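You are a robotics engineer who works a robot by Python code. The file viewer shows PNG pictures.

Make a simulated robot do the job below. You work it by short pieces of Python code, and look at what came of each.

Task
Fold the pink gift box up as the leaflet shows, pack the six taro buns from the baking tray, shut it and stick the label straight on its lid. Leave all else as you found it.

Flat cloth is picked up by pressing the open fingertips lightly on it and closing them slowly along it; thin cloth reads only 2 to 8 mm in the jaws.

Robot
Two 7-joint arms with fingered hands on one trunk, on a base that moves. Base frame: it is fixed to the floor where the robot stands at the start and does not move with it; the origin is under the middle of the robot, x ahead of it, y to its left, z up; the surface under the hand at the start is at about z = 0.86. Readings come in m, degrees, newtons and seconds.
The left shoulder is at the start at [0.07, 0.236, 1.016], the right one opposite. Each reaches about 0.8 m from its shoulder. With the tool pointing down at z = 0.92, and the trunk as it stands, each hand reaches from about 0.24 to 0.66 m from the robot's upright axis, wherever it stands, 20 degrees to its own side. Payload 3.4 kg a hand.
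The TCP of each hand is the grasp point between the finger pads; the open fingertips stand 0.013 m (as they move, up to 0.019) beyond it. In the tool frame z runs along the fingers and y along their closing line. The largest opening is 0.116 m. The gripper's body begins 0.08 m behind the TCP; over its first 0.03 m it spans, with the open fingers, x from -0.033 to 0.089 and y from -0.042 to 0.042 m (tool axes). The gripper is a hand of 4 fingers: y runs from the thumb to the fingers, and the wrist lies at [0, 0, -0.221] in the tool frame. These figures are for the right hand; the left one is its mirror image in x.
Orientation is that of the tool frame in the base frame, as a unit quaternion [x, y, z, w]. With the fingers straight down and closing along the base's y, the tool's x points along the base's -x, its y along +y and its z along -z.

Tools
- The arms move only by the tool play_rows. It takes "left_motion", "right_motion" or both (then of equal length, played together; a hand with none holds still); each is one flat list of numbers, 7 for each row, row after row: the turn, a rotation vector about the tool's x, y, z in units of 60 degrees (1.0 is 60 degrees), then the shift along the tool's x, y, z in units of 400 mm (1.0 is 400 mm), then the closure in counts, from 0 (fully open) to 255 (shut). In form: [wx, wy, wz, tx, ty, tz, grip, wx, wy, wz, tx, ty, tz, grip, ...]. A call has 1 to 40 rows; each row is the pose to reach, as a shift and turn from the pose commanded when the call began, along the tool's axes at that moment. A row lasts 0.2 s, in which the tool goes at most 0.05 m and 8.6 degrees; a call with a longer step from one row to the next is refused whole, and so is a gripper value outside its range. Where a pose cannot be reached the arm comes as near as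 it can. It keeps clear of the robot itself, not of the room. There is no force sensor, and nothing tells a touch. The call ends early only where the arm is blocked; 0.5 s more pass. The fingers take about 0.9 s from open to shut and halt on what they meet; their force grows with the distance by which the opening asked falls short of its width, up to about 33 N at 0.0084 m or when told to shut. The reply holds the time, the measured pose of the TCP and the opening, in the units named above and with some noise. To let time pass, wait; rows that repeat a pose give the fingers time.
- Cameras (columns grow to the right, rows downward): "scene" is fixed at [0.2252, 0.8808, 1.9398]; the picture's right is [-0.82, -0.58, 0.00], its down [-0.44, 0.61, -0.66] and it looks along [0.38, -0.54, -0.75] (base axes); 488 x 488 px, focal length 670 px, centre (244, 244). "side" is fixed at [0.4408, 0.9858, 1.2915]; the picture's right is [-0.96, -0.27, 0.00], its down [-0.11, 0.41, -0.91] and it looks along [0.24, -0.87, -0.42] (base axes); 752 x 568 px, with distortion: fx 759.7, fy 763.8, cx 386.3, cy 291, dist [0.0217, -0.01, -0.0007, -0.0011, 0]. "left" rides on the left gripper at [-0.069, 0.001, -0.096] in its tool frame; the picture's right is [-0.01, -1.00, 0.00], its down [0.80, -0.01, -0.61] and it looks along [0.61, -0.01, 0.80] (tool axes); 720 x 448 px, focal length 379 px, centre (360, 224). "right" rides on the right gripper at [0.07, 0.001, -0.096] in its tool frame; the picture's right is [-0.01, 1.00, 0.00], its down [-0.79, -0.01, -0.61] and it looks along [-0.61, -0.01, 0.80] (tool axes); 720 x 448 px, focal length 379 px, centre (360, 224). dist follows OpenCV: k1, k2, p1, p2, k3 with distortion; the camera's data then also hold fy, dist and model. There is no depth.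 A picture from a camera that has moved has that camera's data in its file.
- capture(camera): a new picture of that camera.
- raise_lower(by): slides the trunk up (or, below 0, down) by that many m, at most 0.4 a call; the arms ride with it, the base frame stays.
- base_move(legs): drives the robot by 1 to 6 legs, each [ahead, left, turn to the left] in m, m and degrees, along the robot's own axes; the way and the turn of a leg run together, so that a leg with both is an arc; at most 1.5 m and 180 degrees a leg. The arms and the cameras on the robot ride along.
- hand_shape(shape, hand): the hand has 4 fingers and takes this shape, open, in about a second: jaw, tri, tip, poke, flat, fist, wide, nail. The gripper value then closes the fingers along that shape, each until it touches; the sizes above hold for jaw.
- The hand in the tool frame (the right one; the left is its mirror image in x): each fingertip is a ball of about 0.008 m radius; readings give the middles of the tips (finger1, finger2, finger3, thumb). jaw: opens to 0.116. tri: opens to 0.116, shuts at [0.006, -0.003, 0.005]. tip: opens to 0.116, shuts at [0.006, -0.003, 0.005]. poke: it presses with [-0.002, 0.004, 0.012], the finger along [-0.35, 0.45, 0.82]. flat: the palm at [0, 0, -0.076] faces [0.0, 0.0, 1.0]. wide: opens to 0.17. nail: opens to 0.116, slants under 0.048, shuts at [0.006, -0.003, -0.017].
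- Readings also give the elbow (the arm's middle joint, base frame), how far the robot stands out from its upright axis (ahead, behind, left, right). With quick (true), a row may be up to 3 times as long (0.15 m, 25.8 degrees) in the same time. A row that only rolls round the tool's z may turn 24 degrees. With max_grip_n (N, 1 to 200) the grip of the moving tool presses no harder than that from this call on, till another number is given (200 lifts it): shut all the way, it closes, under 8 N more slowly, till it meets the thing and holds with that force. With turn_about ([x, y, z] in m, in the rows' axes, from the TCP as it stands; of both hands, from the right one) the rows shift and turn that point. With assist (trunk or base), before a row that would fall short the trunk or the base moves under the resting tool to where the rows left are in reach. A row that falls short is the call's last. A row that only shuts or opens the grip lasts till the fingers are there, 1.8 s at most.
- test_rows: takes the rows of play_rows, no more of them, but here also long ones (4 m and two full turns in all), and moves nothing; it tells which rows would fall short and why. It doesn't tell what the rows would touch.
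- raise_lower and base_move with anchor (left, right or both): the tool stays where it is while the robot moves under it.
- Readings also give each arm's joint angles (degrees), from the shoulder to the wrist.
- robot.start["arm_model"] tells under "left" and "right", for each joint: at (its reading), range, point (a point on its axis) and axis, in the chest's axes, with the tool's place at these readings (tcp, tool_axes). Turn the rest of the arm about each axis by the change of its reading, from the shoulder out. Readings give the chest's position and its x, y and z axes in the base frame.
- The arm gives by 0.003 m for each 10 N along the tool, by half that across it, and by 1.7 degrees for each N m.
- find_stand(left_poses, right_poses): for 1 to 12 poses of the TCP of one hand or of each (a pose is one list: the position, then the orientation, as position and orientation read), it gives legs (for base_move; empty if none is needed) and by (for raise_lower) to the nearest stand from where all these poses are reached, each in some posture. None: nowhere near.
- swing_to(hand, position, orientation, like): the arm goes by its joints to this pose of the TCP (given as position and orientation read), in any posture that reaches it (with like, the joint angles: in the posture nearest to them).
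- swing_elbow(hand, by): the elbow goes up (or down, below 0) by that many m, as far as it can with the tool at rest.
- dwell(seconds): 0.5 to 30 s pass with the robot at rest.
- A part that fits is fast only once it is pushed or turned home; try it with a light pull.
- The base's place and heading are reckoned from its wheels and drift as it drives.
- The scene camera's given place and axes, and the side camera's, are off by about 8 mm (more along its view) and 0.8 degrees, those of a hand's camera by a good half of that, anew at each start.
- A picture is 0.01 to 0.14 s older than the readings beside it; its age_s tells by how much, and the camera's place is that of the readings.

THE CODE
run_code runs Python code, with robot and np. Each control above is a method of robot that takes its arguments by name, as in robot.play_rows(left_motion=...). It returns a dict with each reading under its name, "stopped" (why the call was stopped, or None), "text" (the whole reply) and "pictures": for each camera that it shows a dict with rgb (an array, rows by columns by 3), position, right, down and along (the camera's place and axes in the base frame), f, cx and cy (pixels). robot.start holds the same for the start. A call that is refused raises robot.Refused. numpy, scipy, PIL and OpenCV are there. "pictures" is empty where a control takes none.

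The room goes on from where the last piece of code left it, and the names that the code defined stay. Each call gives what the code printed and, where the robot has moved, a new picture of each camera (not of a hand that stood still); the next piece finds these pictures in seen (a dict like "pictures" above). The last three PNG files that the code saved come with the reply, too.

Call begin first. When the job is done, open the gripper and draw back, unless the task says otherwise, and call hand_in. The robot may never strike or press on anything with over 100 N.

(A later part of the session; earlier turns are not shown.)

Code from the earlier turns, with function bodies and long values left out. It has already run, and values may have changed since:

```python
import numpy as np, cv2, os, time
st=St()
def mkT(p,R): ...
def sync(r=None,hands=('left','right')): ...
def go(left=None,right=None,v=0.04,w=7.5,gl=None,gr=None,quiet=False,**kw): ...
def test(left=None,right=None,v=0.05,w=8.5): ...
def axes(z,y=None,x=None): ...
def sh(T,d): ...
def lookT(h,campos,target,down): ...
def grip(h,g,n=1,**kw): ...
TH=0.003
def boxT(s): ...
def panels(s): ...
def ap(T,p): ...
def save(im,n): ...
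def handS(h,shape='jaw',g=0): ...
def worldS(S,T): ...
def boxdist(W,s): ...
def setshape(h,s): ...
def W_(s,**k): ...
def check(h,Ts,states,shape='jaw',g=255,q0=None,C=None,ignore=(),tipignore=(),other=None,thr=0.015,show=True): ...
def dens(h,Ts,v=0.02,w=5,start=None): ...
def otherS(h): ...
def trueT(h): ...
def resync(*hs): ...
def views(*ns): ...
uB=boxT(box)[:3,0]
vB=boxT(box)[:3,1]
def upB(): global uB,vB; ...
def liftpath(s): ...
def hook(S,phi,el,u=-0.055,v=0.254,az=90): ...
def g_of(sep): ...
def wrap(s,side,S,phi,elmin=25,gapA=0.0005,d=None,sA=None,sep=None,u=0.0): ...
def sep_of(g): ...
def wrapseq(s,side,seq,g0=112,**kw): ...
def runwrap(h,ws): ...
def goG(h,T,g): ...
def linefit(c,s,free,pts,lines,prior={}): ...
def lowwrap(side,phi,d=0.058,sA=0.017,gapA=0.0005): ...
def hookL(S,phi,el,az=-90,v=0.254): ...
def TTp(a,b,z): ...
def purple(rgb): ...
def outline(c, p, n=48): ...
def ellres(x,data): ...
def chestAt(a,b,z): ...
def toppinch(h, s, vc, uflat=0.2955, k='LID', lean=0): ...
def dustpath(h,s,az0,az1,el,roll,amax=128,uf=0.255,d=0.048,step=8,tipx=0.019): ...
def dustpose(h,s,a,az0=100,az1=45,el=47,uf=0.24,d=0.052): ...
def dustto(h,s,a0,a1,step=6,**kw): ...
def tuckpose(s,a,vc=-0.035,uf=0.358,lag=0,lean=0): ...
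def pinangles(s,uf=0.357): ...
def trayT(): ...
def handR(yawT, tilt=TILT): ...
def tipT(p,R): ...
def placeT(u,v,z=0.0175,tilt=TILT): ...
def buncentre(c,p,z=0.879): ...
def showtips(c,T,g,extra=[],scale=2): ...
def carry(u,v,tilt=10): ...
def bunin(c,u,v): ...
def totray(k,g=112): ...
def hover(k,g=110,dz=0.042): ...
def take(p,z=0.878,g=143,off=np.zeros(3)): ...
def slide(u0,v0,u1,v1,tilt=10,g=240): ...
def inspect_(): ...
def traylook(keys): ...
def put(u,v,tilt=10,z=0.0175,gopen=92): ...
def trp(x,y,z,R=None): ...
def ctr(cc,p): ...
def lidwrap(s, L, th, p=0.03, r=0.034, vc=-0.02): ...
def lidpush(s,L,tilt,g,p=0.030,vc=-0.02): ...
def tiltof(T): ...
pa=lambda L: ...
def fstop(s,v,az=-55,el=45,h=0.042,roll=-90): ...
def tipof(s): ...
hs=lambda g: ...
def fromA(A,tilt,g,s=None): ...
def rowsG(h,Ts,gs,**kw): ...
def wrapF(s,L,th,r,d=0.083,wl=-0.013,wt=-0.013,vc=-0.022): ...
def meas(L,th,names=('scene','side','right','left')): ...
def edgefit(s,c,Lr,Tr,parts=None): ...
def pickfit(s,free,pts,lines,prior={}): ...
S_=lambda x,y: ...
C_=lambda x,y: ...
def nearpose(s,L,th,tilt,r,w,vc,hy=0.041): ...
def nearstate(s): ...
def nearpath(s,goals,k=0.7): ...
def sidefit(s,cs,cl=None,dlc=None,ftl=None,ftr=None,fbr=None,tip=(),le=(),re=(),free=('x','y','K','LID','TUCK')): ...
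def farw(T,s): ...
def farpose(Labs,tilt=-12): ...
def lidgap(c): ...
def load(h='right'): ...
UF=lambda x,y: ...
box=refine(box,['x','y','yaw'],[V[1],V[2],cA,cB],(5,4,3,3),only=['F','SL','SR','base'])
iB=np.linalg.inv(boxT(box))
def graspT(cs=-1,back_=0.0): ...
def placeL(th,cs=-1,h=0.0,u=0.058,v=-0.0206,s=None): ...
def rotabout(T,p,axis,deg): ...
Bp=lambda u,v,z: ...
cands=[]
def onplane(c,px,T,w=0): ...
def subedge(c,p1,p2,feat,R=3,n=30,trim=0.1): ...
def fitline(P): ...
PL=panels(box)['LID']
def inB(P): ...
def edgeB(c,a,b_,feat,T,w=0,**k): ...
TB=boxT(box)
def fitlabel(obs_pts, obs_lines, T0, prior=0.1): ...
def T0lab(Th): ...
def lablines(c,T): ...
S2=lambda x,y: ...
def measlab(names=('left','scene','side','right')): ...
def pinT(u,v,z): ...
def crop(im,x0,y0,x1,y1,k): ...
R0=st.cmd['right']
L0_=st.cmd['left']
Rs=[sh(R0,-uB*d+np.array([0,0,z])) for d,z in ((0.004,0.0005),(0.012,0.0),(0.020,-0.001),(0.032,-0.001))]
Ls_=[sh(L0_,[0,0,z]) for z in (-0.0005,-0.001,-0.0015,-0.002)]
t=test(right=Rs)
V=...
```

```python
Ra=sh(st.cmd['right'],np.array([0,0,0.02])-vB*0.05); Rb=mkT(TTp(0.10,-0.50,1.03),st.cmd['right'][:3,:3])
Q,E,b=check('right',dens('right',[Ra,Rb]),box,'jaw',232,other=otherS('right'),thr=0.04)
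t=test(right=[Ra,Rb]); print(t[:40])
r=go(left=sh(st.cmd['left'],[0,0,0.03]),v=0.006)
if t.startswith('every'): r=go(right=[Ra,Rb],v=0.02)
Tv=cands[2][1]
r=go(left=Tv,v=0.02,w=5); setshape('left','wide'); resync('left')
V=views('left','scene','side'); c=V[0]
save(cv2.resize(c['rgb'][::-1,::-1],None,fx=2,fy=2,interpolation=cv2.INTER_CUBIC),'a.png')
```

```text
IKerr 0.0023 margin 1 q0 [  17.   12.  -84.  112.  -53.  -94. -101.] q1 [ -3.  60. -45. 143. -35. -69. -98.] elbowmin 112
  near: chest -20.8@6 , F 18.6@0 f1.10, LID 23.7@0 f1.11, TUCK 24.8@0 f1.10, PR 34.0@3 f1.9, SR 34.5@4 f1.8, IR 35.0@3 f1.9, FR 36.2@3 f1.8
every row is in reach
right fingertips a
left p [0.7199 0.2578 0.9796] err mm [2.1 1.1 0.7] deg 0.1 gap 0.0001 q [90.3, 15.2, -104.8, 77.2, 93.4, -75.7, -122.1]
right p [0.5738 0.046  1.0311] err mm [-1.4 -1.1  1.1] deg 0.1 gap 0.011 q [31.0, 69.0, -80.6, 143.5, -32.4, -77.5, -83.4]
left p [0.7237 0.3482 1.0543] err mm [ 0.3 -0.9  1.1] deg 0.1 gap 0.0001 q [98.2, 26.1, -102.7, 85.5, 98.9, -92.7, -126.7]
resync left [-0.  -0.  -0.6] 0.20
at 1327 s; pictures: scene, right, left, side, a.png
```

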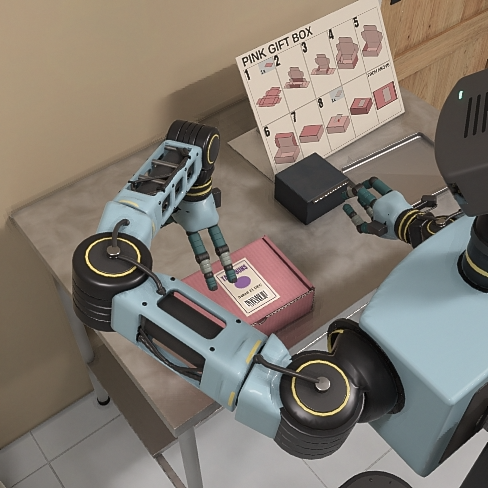

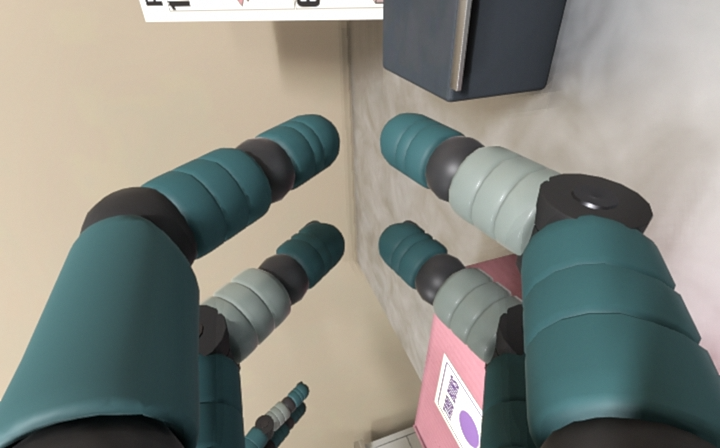

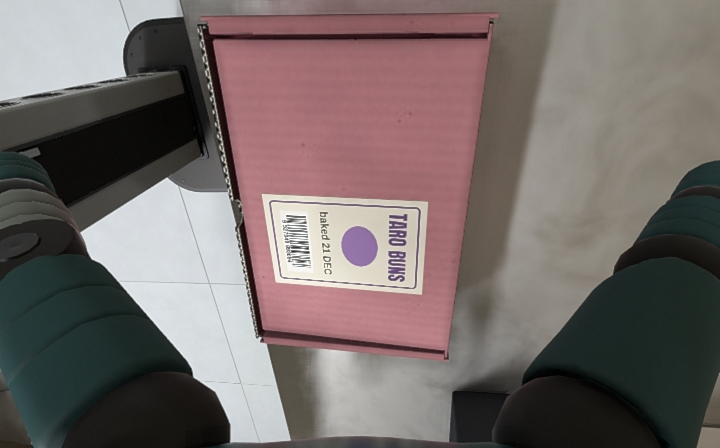

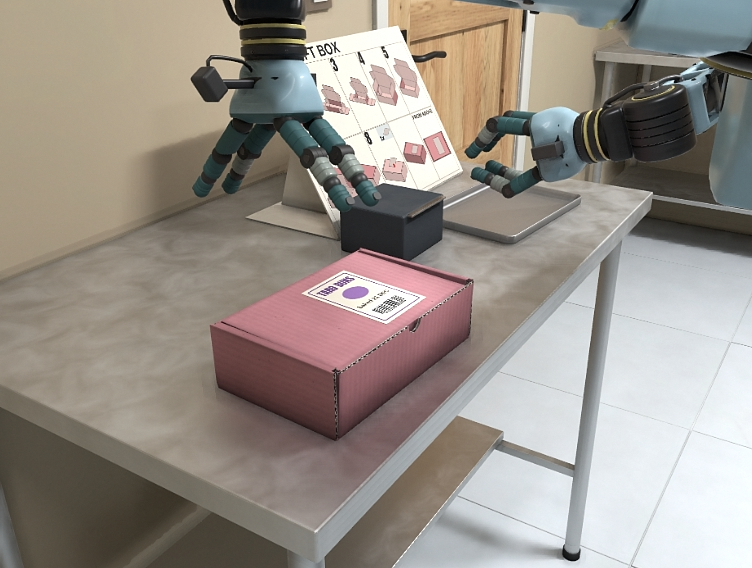

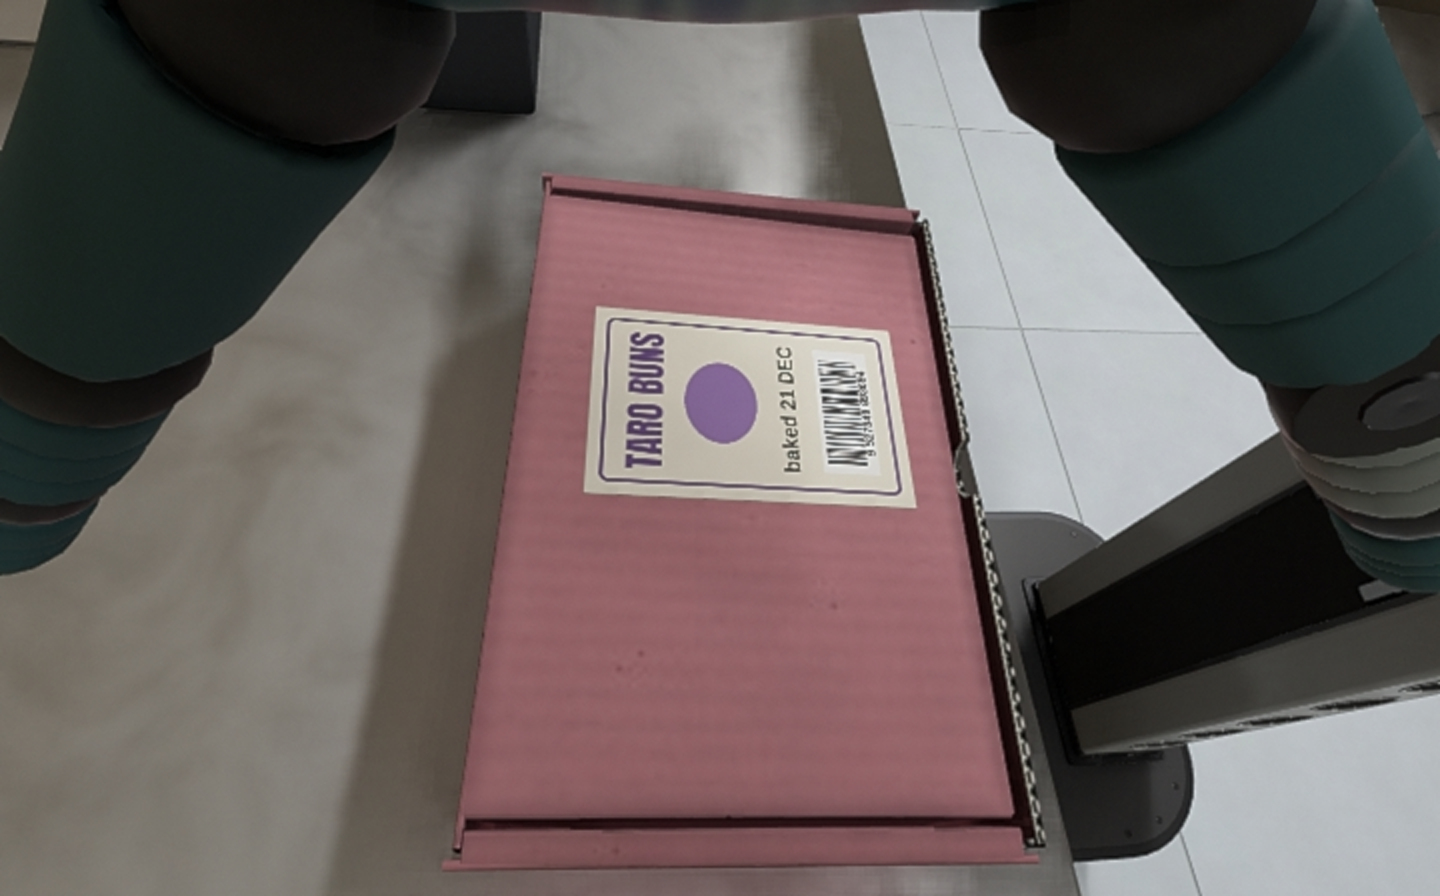

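```python
f=c['rgb'].astype(np.float32); lum=f.mean(2); red=f[...,0]-f[...,1]; grn=f[...,1]
res={}
res['lid back']=edgeB(c,(458,818),(543,197),red,PL,-TH)
res['lid front']=edgeB(c,(1014,814),(915,237),lum,PL,-TH)
res['lid left']=edgeB(c,(466,818),(1014,814),lum,PL,-TH,R=2)
res['lid right']=edgeB(c,(551,194),(915,237),lum,PL,-TH,R=2)
res['box left']=edgeB(c,(443,869),(1038,862),red,TB,0.072)
res['box right']=edgeB(c,(543,175),(917,211),red,TB,0.073)
res['lab far']=edgeB(c,(584,492),(597,306),grn,PL,-TH,R=2)
res['lab near']=edgeB(c,(916,507),(888,332),grn,PL,-TH,R=2)
res['lab left']=edgeB(c,(584,492),(916,507),grn,PL,-TH,R=2)
res['lab right']=edgeB(c,(597,306),(888,332),grn,PL,-TH,R=2)
for k,v in res.items(): print(k,v)
print('du',(res['lab far'][0][0]+res['lab near'][0][0])/2-(res['lid back'][0][0]+res['lid front'][0][0])/2,'dv',(res['lab left'][0][1]+res['lab right'][0][1])/2-(res['lid left'][0][1]+res['lid right'][0][1])/2)
```

```text
lid back (array([0.0789, 0.0209, 0.0717]), np.float64(0.71), np.float64(0.03))
lid front (array([-0.0776,  0.0115,  0.0676]), np.float64(0.65), np.float64(0.05))
lid left (array([0.0062, 0.11  , 0.0698]), np.float64(0.9), np.float64(0.05))
lid right (array([ 0.0031, -0.1163,  0.0697]), np.float64(0.6), np.float64(0.04))
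box left (array([0.0022, 0.1217, 0.072 ]), np.float64(0.68), np.float64(0.09))
box right (array([ 0.0105, -0.1265,  0.073 ]), np.float64(0.79), np.float64(0.09))
lab far (array([ 0.0547, -0.0213,  0.0711]), np.float64(1.56), np.float64(0.02))
lab near (array([-0.06  , -0.0256,  0.0681]), np.float64(1.55), np.float64(0.02))
lab left (array([-0.002 ,  0.0137,  0.0696]), np.float64(1.57), np.float64(0.07))
lab right (array([-0.0014, -0.0629,  0.0696]), np.float64(1.59), np.float64(0.04))
du -0.0032999999999999974 dv -0.021449999999999997
at 1327 s; pictures: none, as the robot has not moved
```

```python
box=W_(box,yaw=box['yaw']+0.7,x=box['x']-0.0015*uB[0]-0.003*vB[0],y=box['y']-0.0015*uB[1]-0.003*vB[1]); 
cen=ap(np.linalg.inv(iB),[-0.00265,-0.0246,0.0696]); upB()
nrm=-panels(box)['LID'][:3,2]; print(np.round(nrm,3))
Rp=axes(-nrm,x=-vB)
def pressT(dv,h): return tipT(cen+vB*dv+nrm*h,Rp)
setshape('left','jaw'); grip('left',85,n=3,max_grip_n=20)
P=[pressT(0,0.05),pressT(0.011,0.022)]
Q,E,b=check('left',dens('left',P+[pressT(-0.011,0.012)]),box,'jaw',85,other=otherS('left'),thr=0.03,tipignore=('LID',))
t=test(left=P); print(t[:40])
if t.startswith('every') and b['chest'][0]>0.02 and b['other'][0]>0.02:
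    r=go(left=P,v=0.02,w=5)
    for g_ in (85,175):
        if st.grip['left']!=g_: grip('left',g_,n=3)
        for dv in ((0.011,-0.011) if g_==85 else (-0.011,0.011)):
            go(left=pressT(dv,0.018),v=0.008,quiet=True); resync('left')
            go(left=pressT(dv,0.0075),v=0.002,quiet=True); st.last=robot.dwell(seconds=1.0); load('left')
            go(left=pressT(dv,0.022),v=0.006,quiet=True)
    V=views('left','side'); save(crop(V[1]['rgb'],270,220,470,350,6),'c.png')
```

```text
[-0.025  0.009  1.   ]
 IKerr 0.0000 margin 24 q0 [  96.   26. -101.   87.   97.  -91. -124.] q1 [  79.   21.  -96.   92.   78.  -79. -110.] elbowmin 87
  near: LID_tip 4.0@9 f1.13, LID 16.4@9 f1.11, TUCK 22.6@9 f1.13, F 25.3@9 f1.13, K 25.5@9 f3.13
every row is in reach
left fingertips at
left p [0.6687 0.2851 0.9607] err mm [-0.  -0.1  2.3] deg 0.2 gap 0.0775 q [90.6, 22.7, -108.1, 95.5, 87.0, -71.7, -109.3]
resync left [1.1 1.  0.7] 0.27
 d(tool) mm [ 0.7  0.6 -1.8] rot [0.1  0.24 0.05] | meas [-0.   0.9 -2.8] far tip z 0.0801
resync left [ 0.6 -0.1 -0.7] 0.12
 d(tool) mm [ 0.7  1.2 -2.2] rot [ 0.17  0.12 -0.01] | meas [-0.1  1.4 -2.7] far tip z 0.0806
resync left [ 0.6 -0.3 -0. ] 0.09
 d(tool) mm [ 1.7  1.  -3.3] rot [0.05 0.15 0.18] | meas [ 0.5  1.5 -3.8] far tip z 0.0811
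resync left [-1.5 -0.9  0.3] 0.22
 d(tool) mm [ 0.3 -0.3 -3.4] rot [ 0.11  0.03 -0.12] | meas [-1.2  0.8 -3.1] far tip z 0.0812
at 1351 s; pictures: scene, left, side, c.png
```

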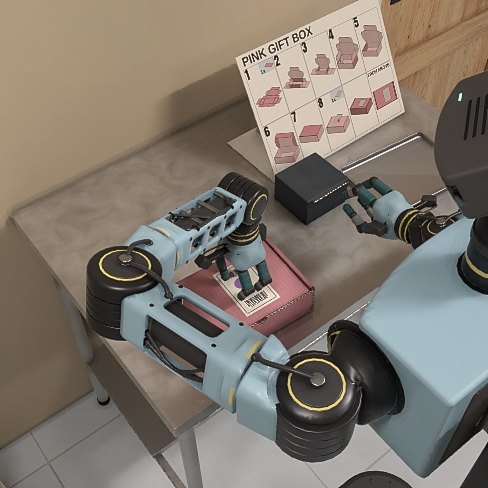

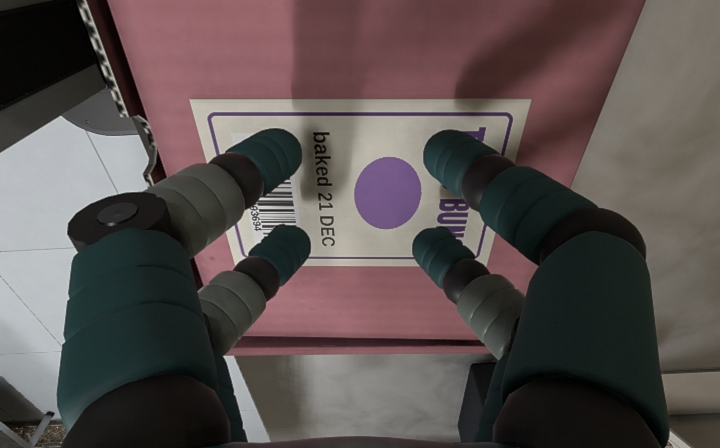

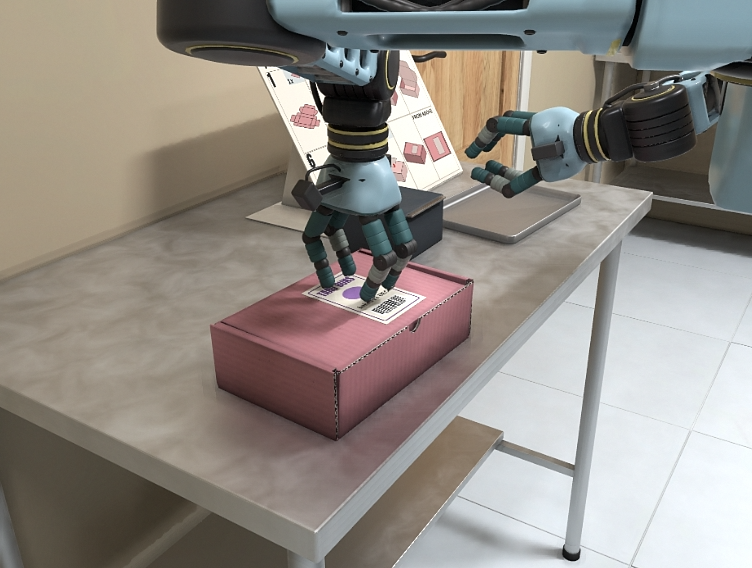

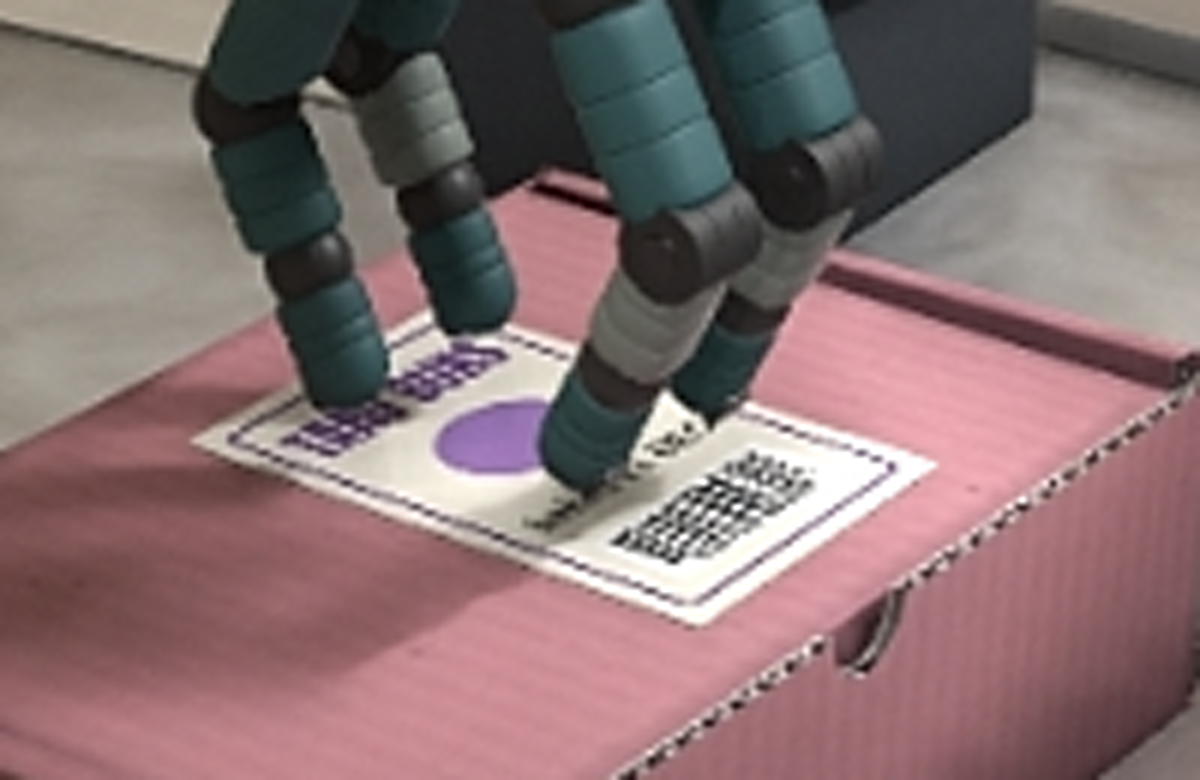

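```python
grip('left',255,n=2,max_grip_n=14)
for dv in (0.015,-0.015):
    go(left=pressT(dv,0.019),v=0.008,quiet=True); resync('left')
    go(left=pressT(dv,0.0072),v=0.002,quiet=True); st.last=robot.dwell(seconds=2.0); load('left')
    go(left=pressT(dv,0.022),v=0.006,quiet=True)
r=go(left=pressT(0,0.05),v=0.01)
V=views('left','side'); save(crop(V[1]['rgb'],270,220,470,350,6),'c.png')
```

```text
resync left [-0.2  0.9 -0.1] 0.18
 d(tool) mm [-0.8 -0.3 -2.5] rot [ 0.22 -0.4   0.04] | meas [-1.4  0.  -4.9] far tip z 0.0795
resync left [ 1.   0.9 -0.8] 0.40
 d(tool) mm [ 0.4  1.2 -2.7] rot [-0.29 -0.04 -0.02] | meas [ 1.1  1.4 -4.4] far tip z 0.0796
left p [0.6637 0.2735 0.9888] err mm [-0.6 -1.6  2.4] deg 0.2 gap 0.0 q [92.0, 21.7, -104.7, 95.7, 89.0, -75.4, -108.7]
at 1367 s; pictures: scene, left, side, c.png
```

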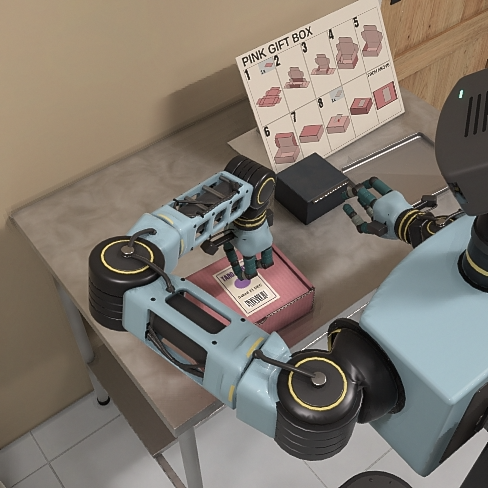

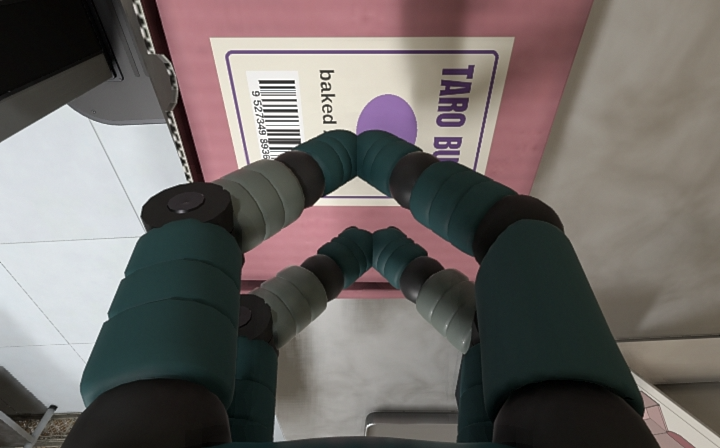

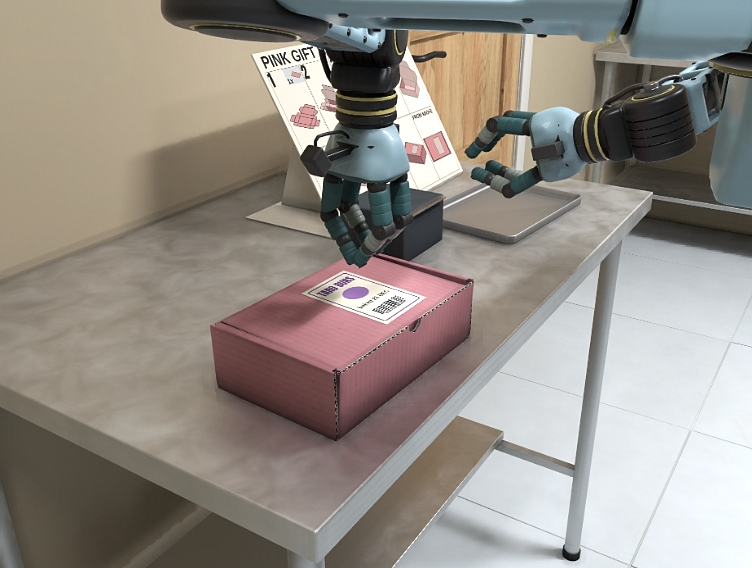

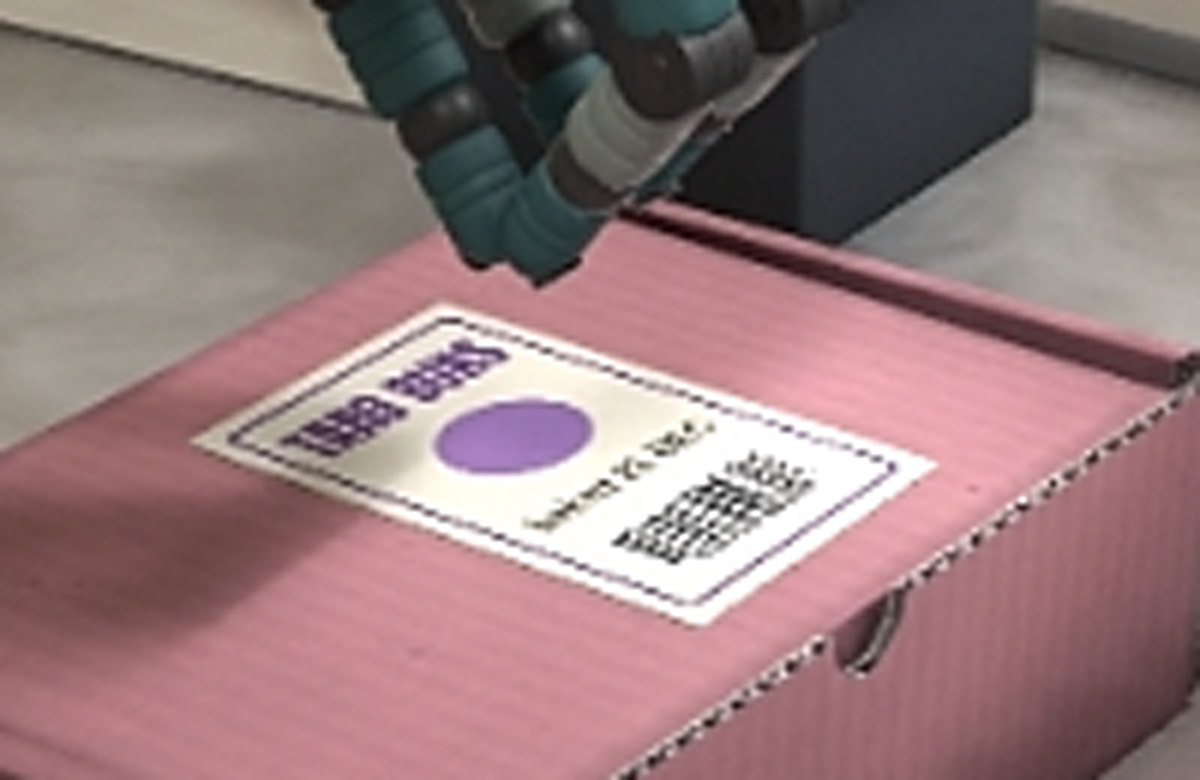

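```python
r=go(left=pressT(0,0.08),v=0.015,quiet=True)
setshape('left','wide'); ft=np.array(st.last['left_fingertips']); 
side_=np.sign((Rp[:,1]@-uB)); nt=ft[ft[:,1]*side_>0].mean(0); print(np.round(nt,4))
def padT(du,h): return mkT(cen+uB*du+nrm*h-Rp@nt,Rp)
P=[padT(-0.02,0.06),padT(-0.02,0.016)]
Q,E,b=check('left',dens('left',P+[padT(-0.014,0.008)]),box,'wide',0,other=otherS('left'),thr=0.04,tipignore=('LID',))
t=test(left=P+[padT(-0.014,0.008)]); print(t[:40])
if t.startswith('every') and b['chest'][0]>0.02 and b['other'][0]>0.02:
    go(left=P,v=0.015,quiet=True); resync('left')
    go(left=padT(-0.02,0.0055),v=0.002,quiet=True)
    s0=views('side')[0]; load('left')
    go(left=padT(-0.014,0.0055),v=0.001,quiet=True)
    s1=views('side')[0]; load('left')
    go(left=padT(-0.014,0.04),v=0.006,quiet=True)
    s2=views('side')[0]
    for n,s_ in zip('abc',(s0,s1,s2)): save(crop(s_['rgb'],270,220,480,380,6),n+'.png')
```

```text
[-0.0007  0.0896 -0.0095]
 IKerr 0.0000 margin 34 q0 [  91.   21. -100.   92.   89.  -80. -112.] q1 [  76.   12.  -93.   67.   78.  -78. -126.] elbowmin 67
  near: LID_tip 3.9@7 f1.13, LID 13.1@7 f1.11
every row is in reach
left fingertips at
resync left [-0.2 -2.2  2.3] 0.23
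 d(tool) mm [-0.6  0.5  1.6] rot [-0.24  0.12  0.04] | meas [-1.1  1.1  0.1] far tip z 0.0628
 d(tool) mm [-0.3  1.5  1.7] rot [-0.35  0.07  0.  ] | meas [-1.7  1.2  0. ] far tip z 0.0625
at 1378 s; pictures: scene, left, side, a.png, b.png, c.png
```

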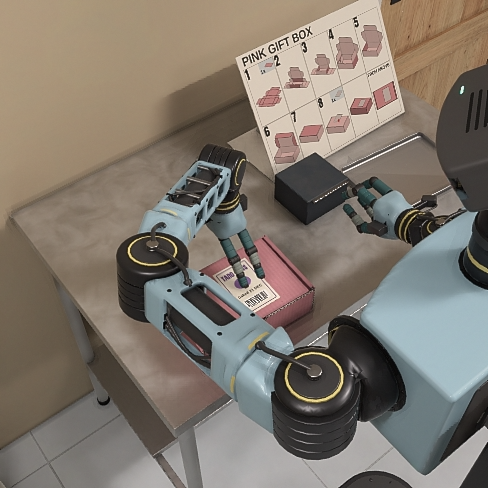

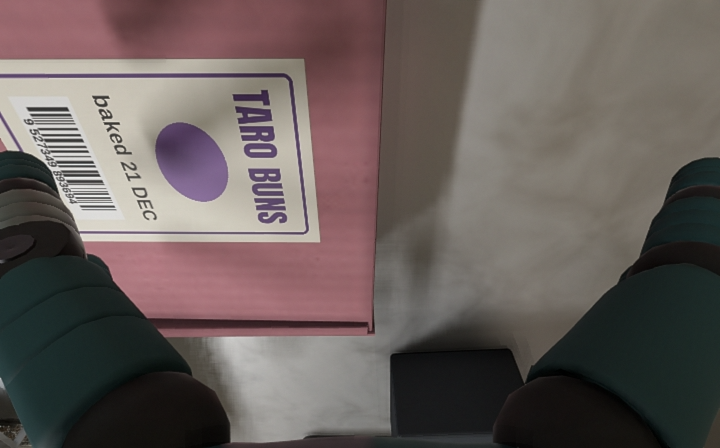

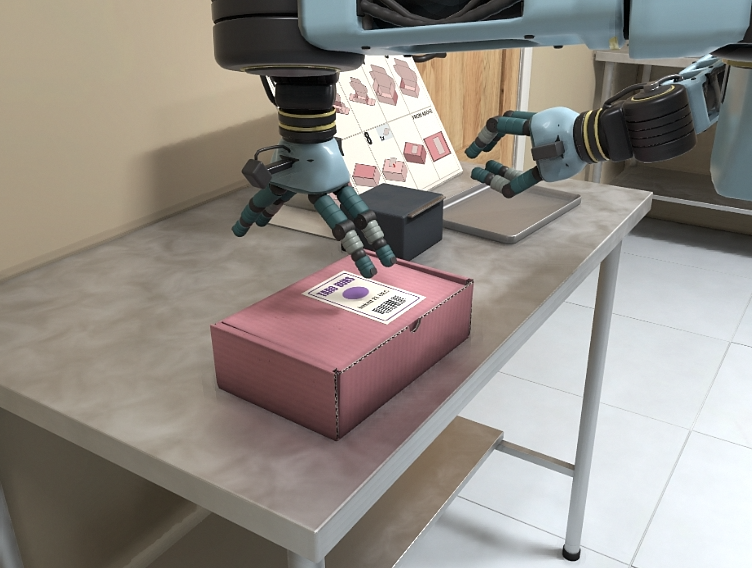

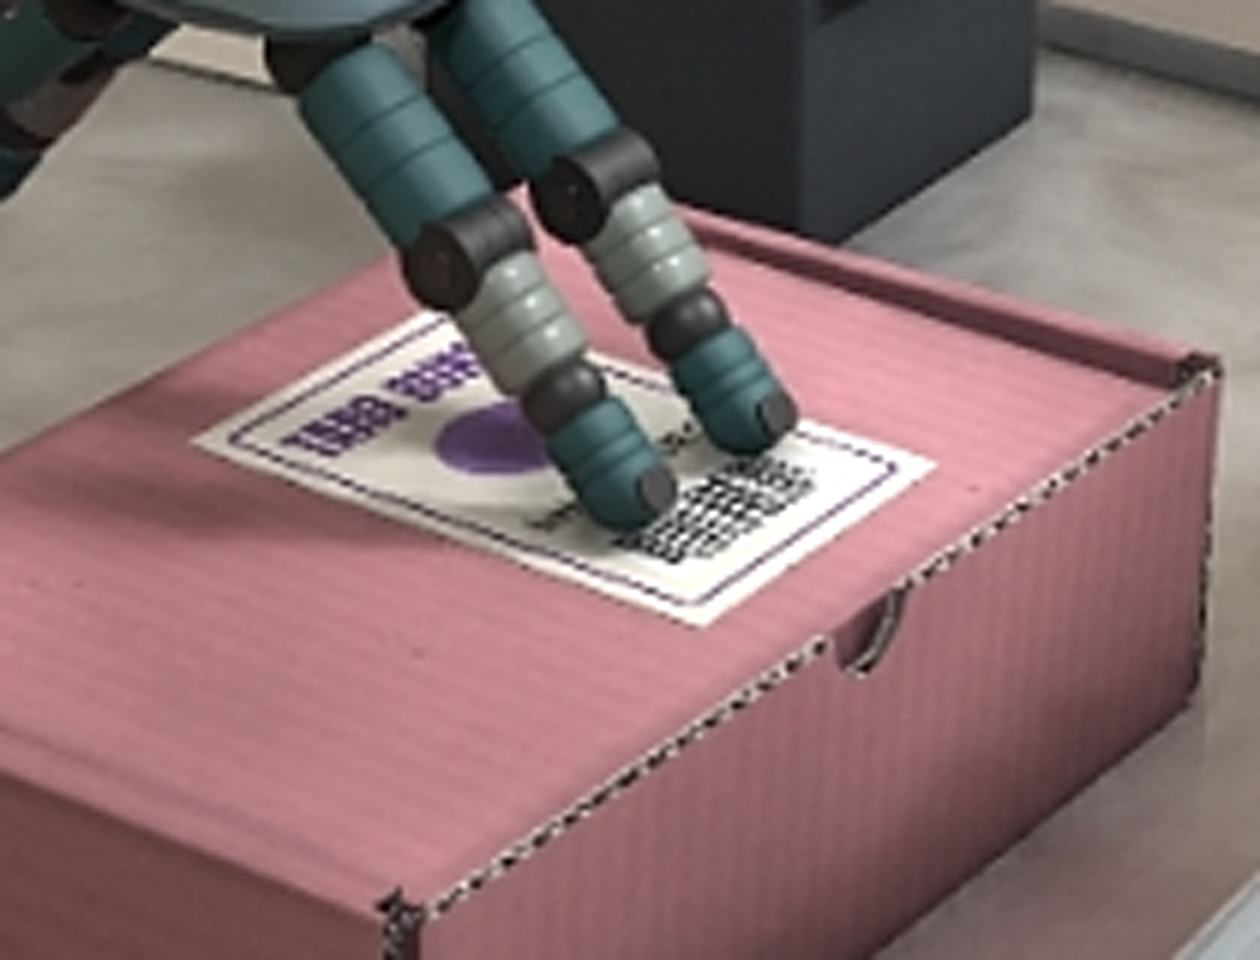

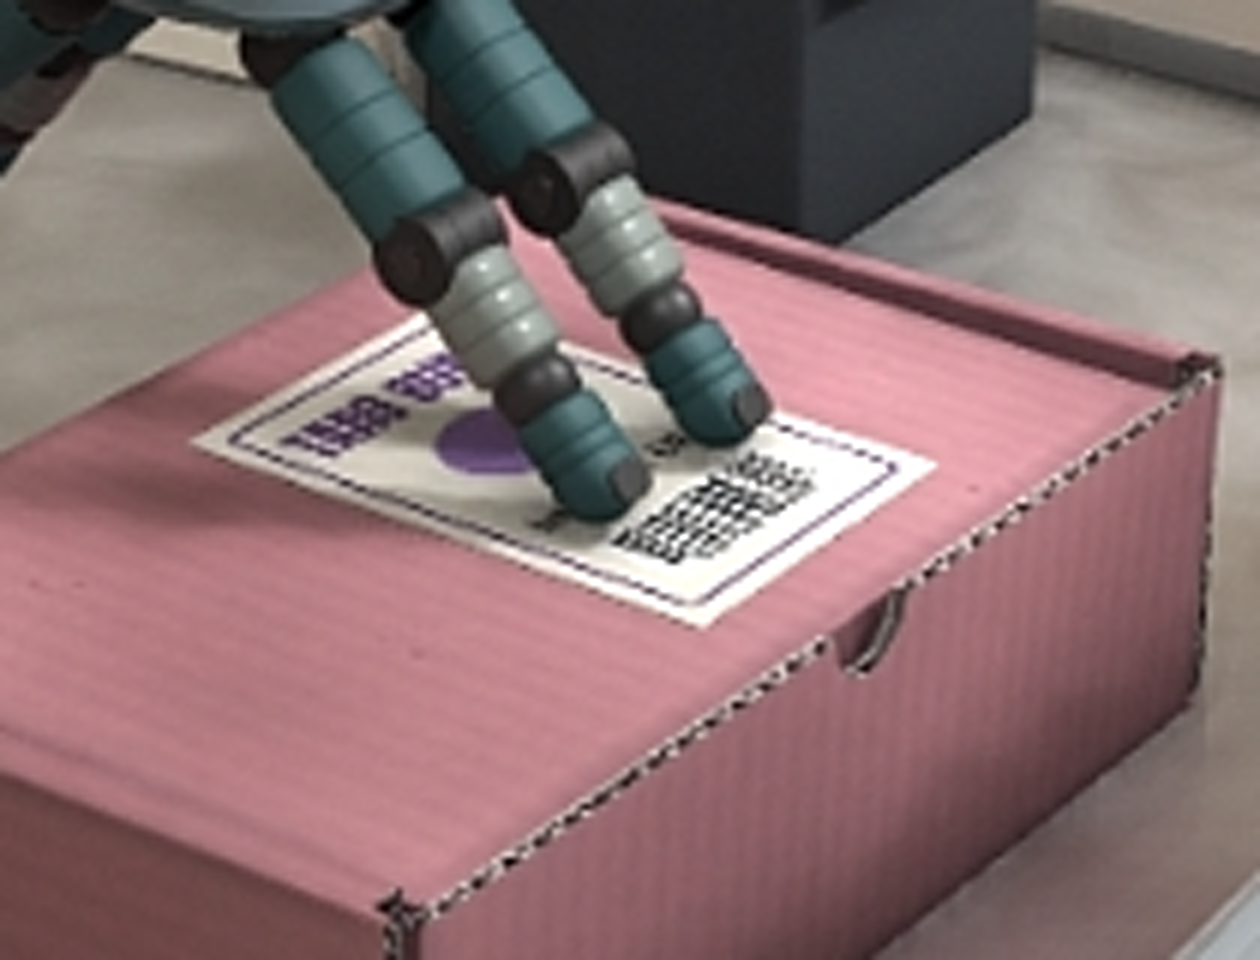

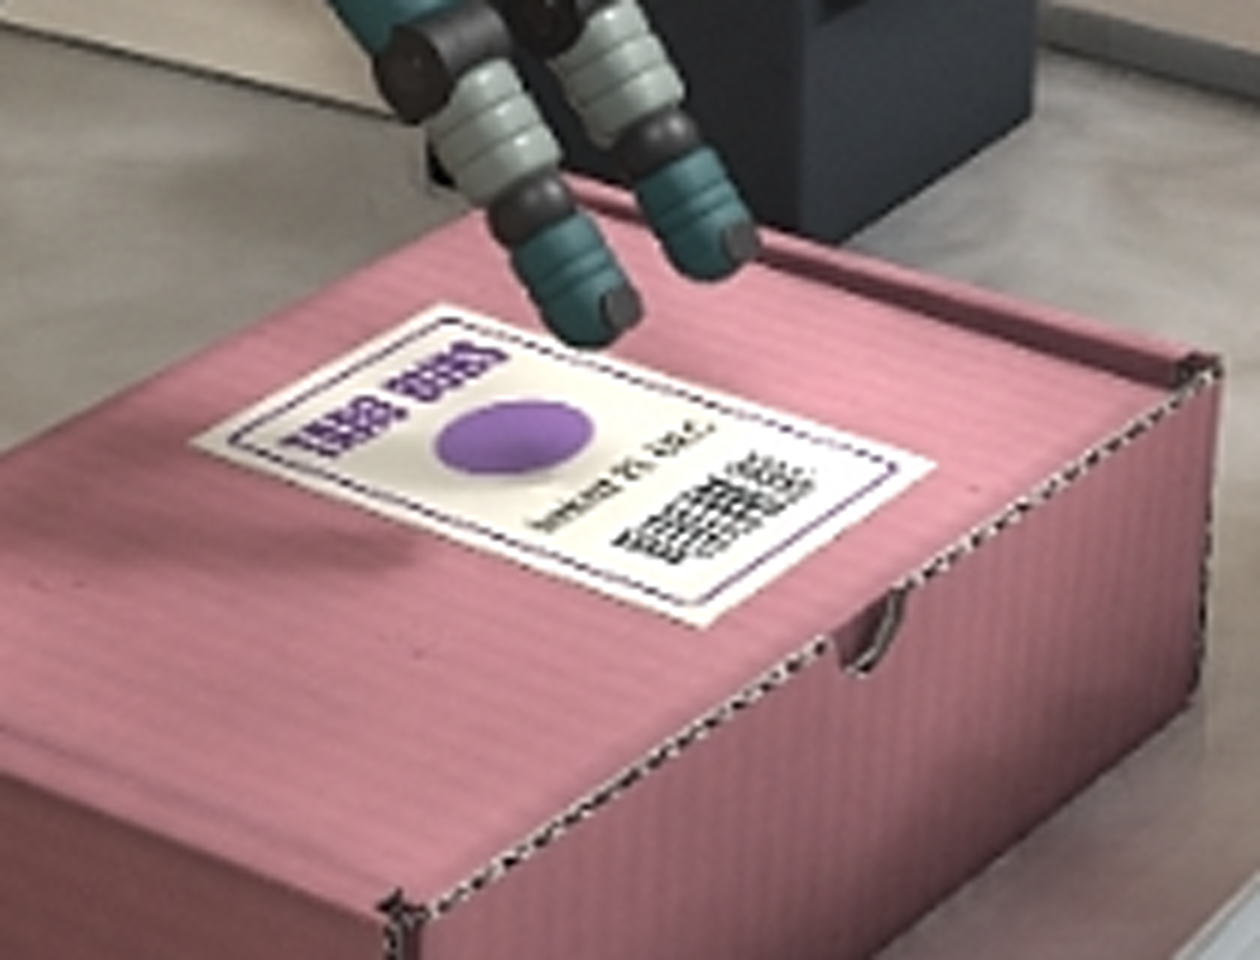

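```python
La1=sh(st.cmd['left'],[0,0,0.10]); La2=mkT(TTp(0.06,0.03,1.08),st.cmd['left'][:3,:3])
Q,E,b=check('left',dens('left',[La1,La2]),box,'wide',0,other=otherS('left'),thr=0.06)
t=test(left=[La1,La2]); print(t[:40])
if t.startswith('every') and min(v[0] for v in b.values())>0.02:
    r=go(left=[La1,La2],v=0.025); setshape('left','jaw')
Rv=lookT('right',TTp(0.02,-0.56,1.08),ap(boxT(box),[0,-0.05,0.04]),np.array([0,0,-1.]))
Q,E,b=check('right',dens('right',[Rv]),box,'jaw',0,other=otherS('right'),thr=0.06)
print(test(right=[Rv])[:100])
grip('right',0,n=2,max_grip_n=20)
V=views('scene','side','left','right')
s0=robot.start['pictures']['scene']['rgb']
save(np.hstack([crop(s0,200,0,488,300,2),crop(V[0]['rgb'],200,0,488,300,2)]),'a.png')
d0=robot.start['pictures']['side']['rgb']
save(np.vstack([crop(d0,220,30,680,260,2),crop(V[1]['rgb'],220,30,680,260,2)]),'b.png')
```

```text
IKerr 0.0000 margin 20 q0 [  85.   14.  -97.   72.   86.  -79. -124.] q1 [  87.   83.  -85.  124.   90.  -91. -142.] elbowmin 72
  near: LID 55.8@0 f2.13
every row is in reach
left fingertips at
left p [0.6854 0.5674 1.0782] err mm [-0.5  0.4 -1.8] deg 0.2 gap 0.1671 q [98.2, 82.7, -96.5, 124.6, 90.9, -89.4, -140.9]
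 IKerr 0.0000 margin 4 q0 [ 28.  68. -81. 140. -39. -74. -84.] q1 [  49.   76.  -99.  103. -155.  -58.  -64.] elbowmin 103
  near: chest 40.4@1 
every row is in reach
right fingertips at the last pose, as now bent (base frame): [[0.549, 0.083, 1
at 1386 s; pictures: scene, right, left, side, a.png, b.png
```

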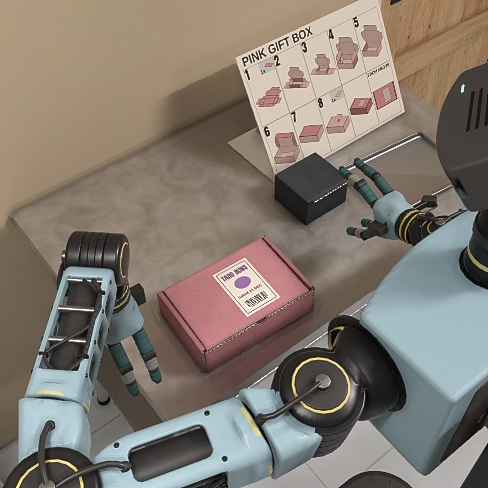

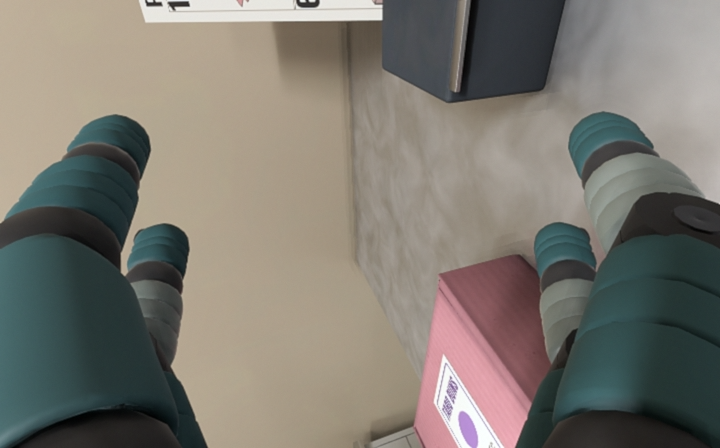

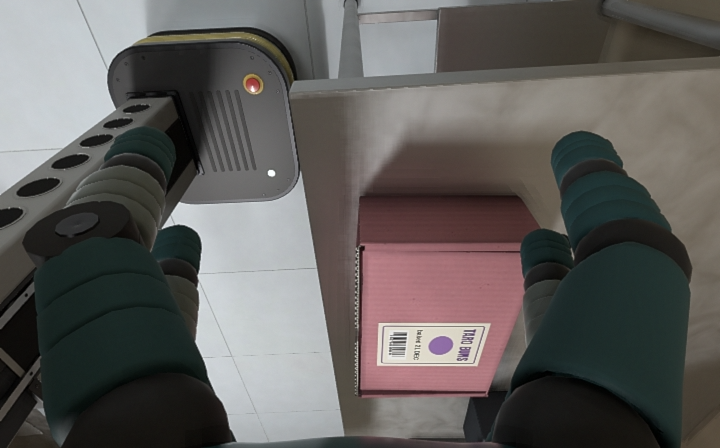

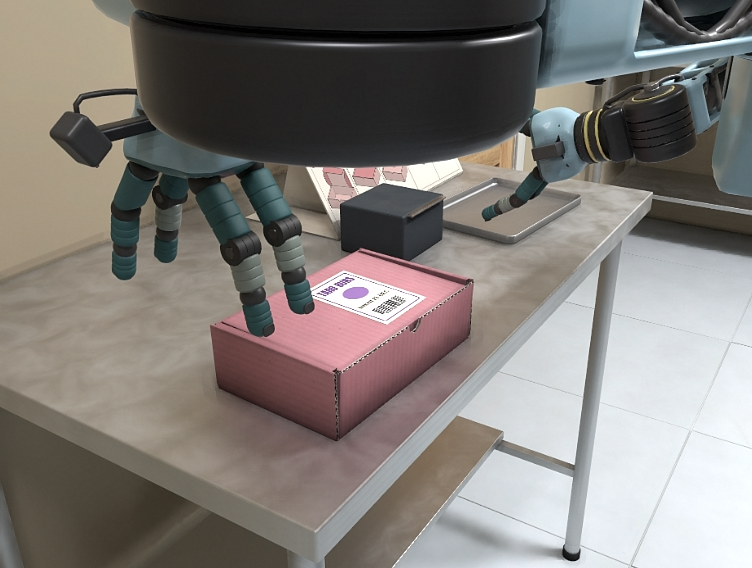

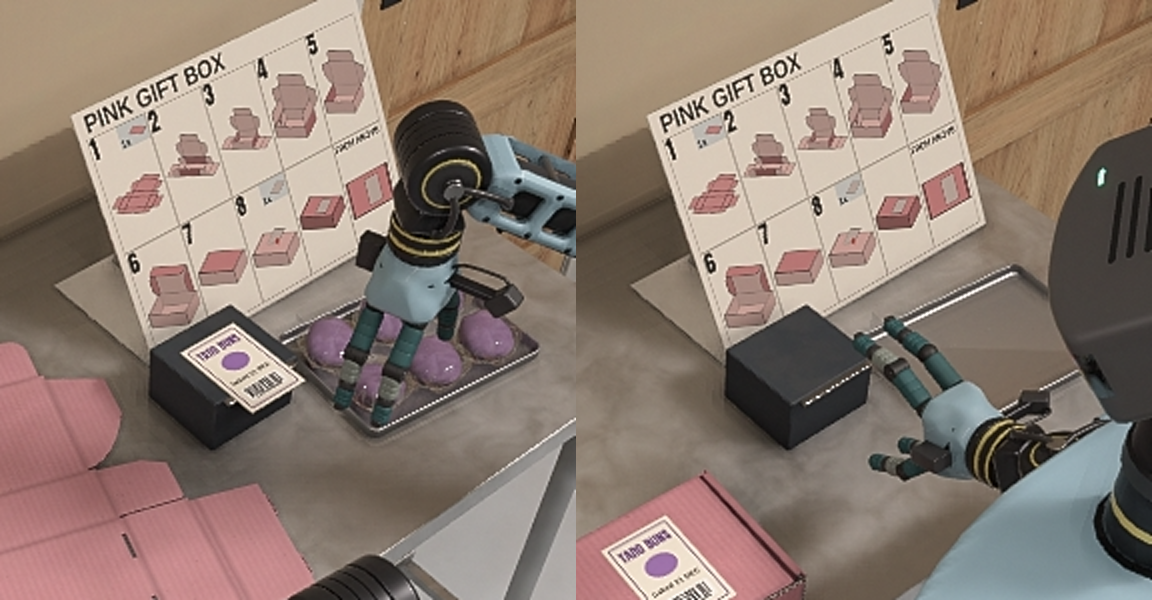

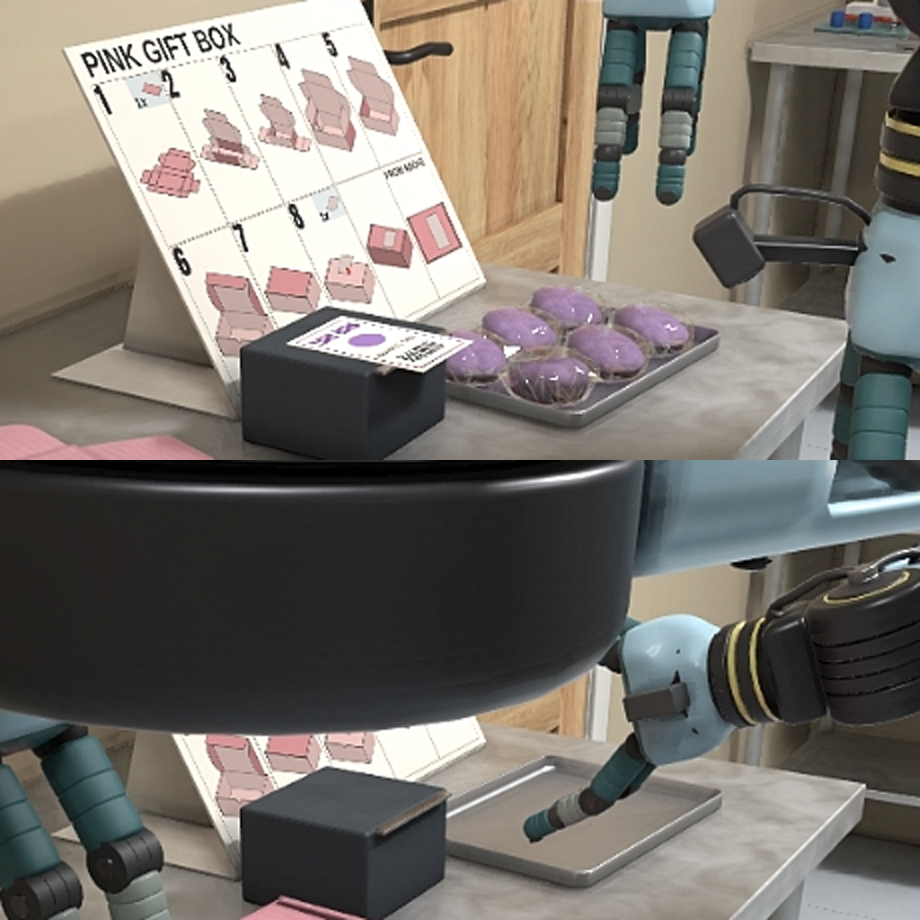

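```python
print(st.last['trunk travel left (down, up)'])
r=robot.raise_lower(by=0.10); st.last=r; print(r['stopped']); sync(r)
st.last=robot.dwell(seconds=15)
V=views('scene','side','left')
save(crop(V[1]['rgb'],195,235,490,450,4),'a.png'); save(crop(V[0]['rgb'],140,220,330,385,6),'b.png')
print(st.last['left_position'],st.last['right_position'],st.last['left_finger_gap'],st.last['right_finger_gap'])
```

```text
[-0.794, 0.146]
None
[0.6855, 0.5664, 1.1802] [0.573, 0.0465, 1.1291] 0.1151 0.1154
at 1403 s; pictures: scene, right, left, side, a.png, b.png
```

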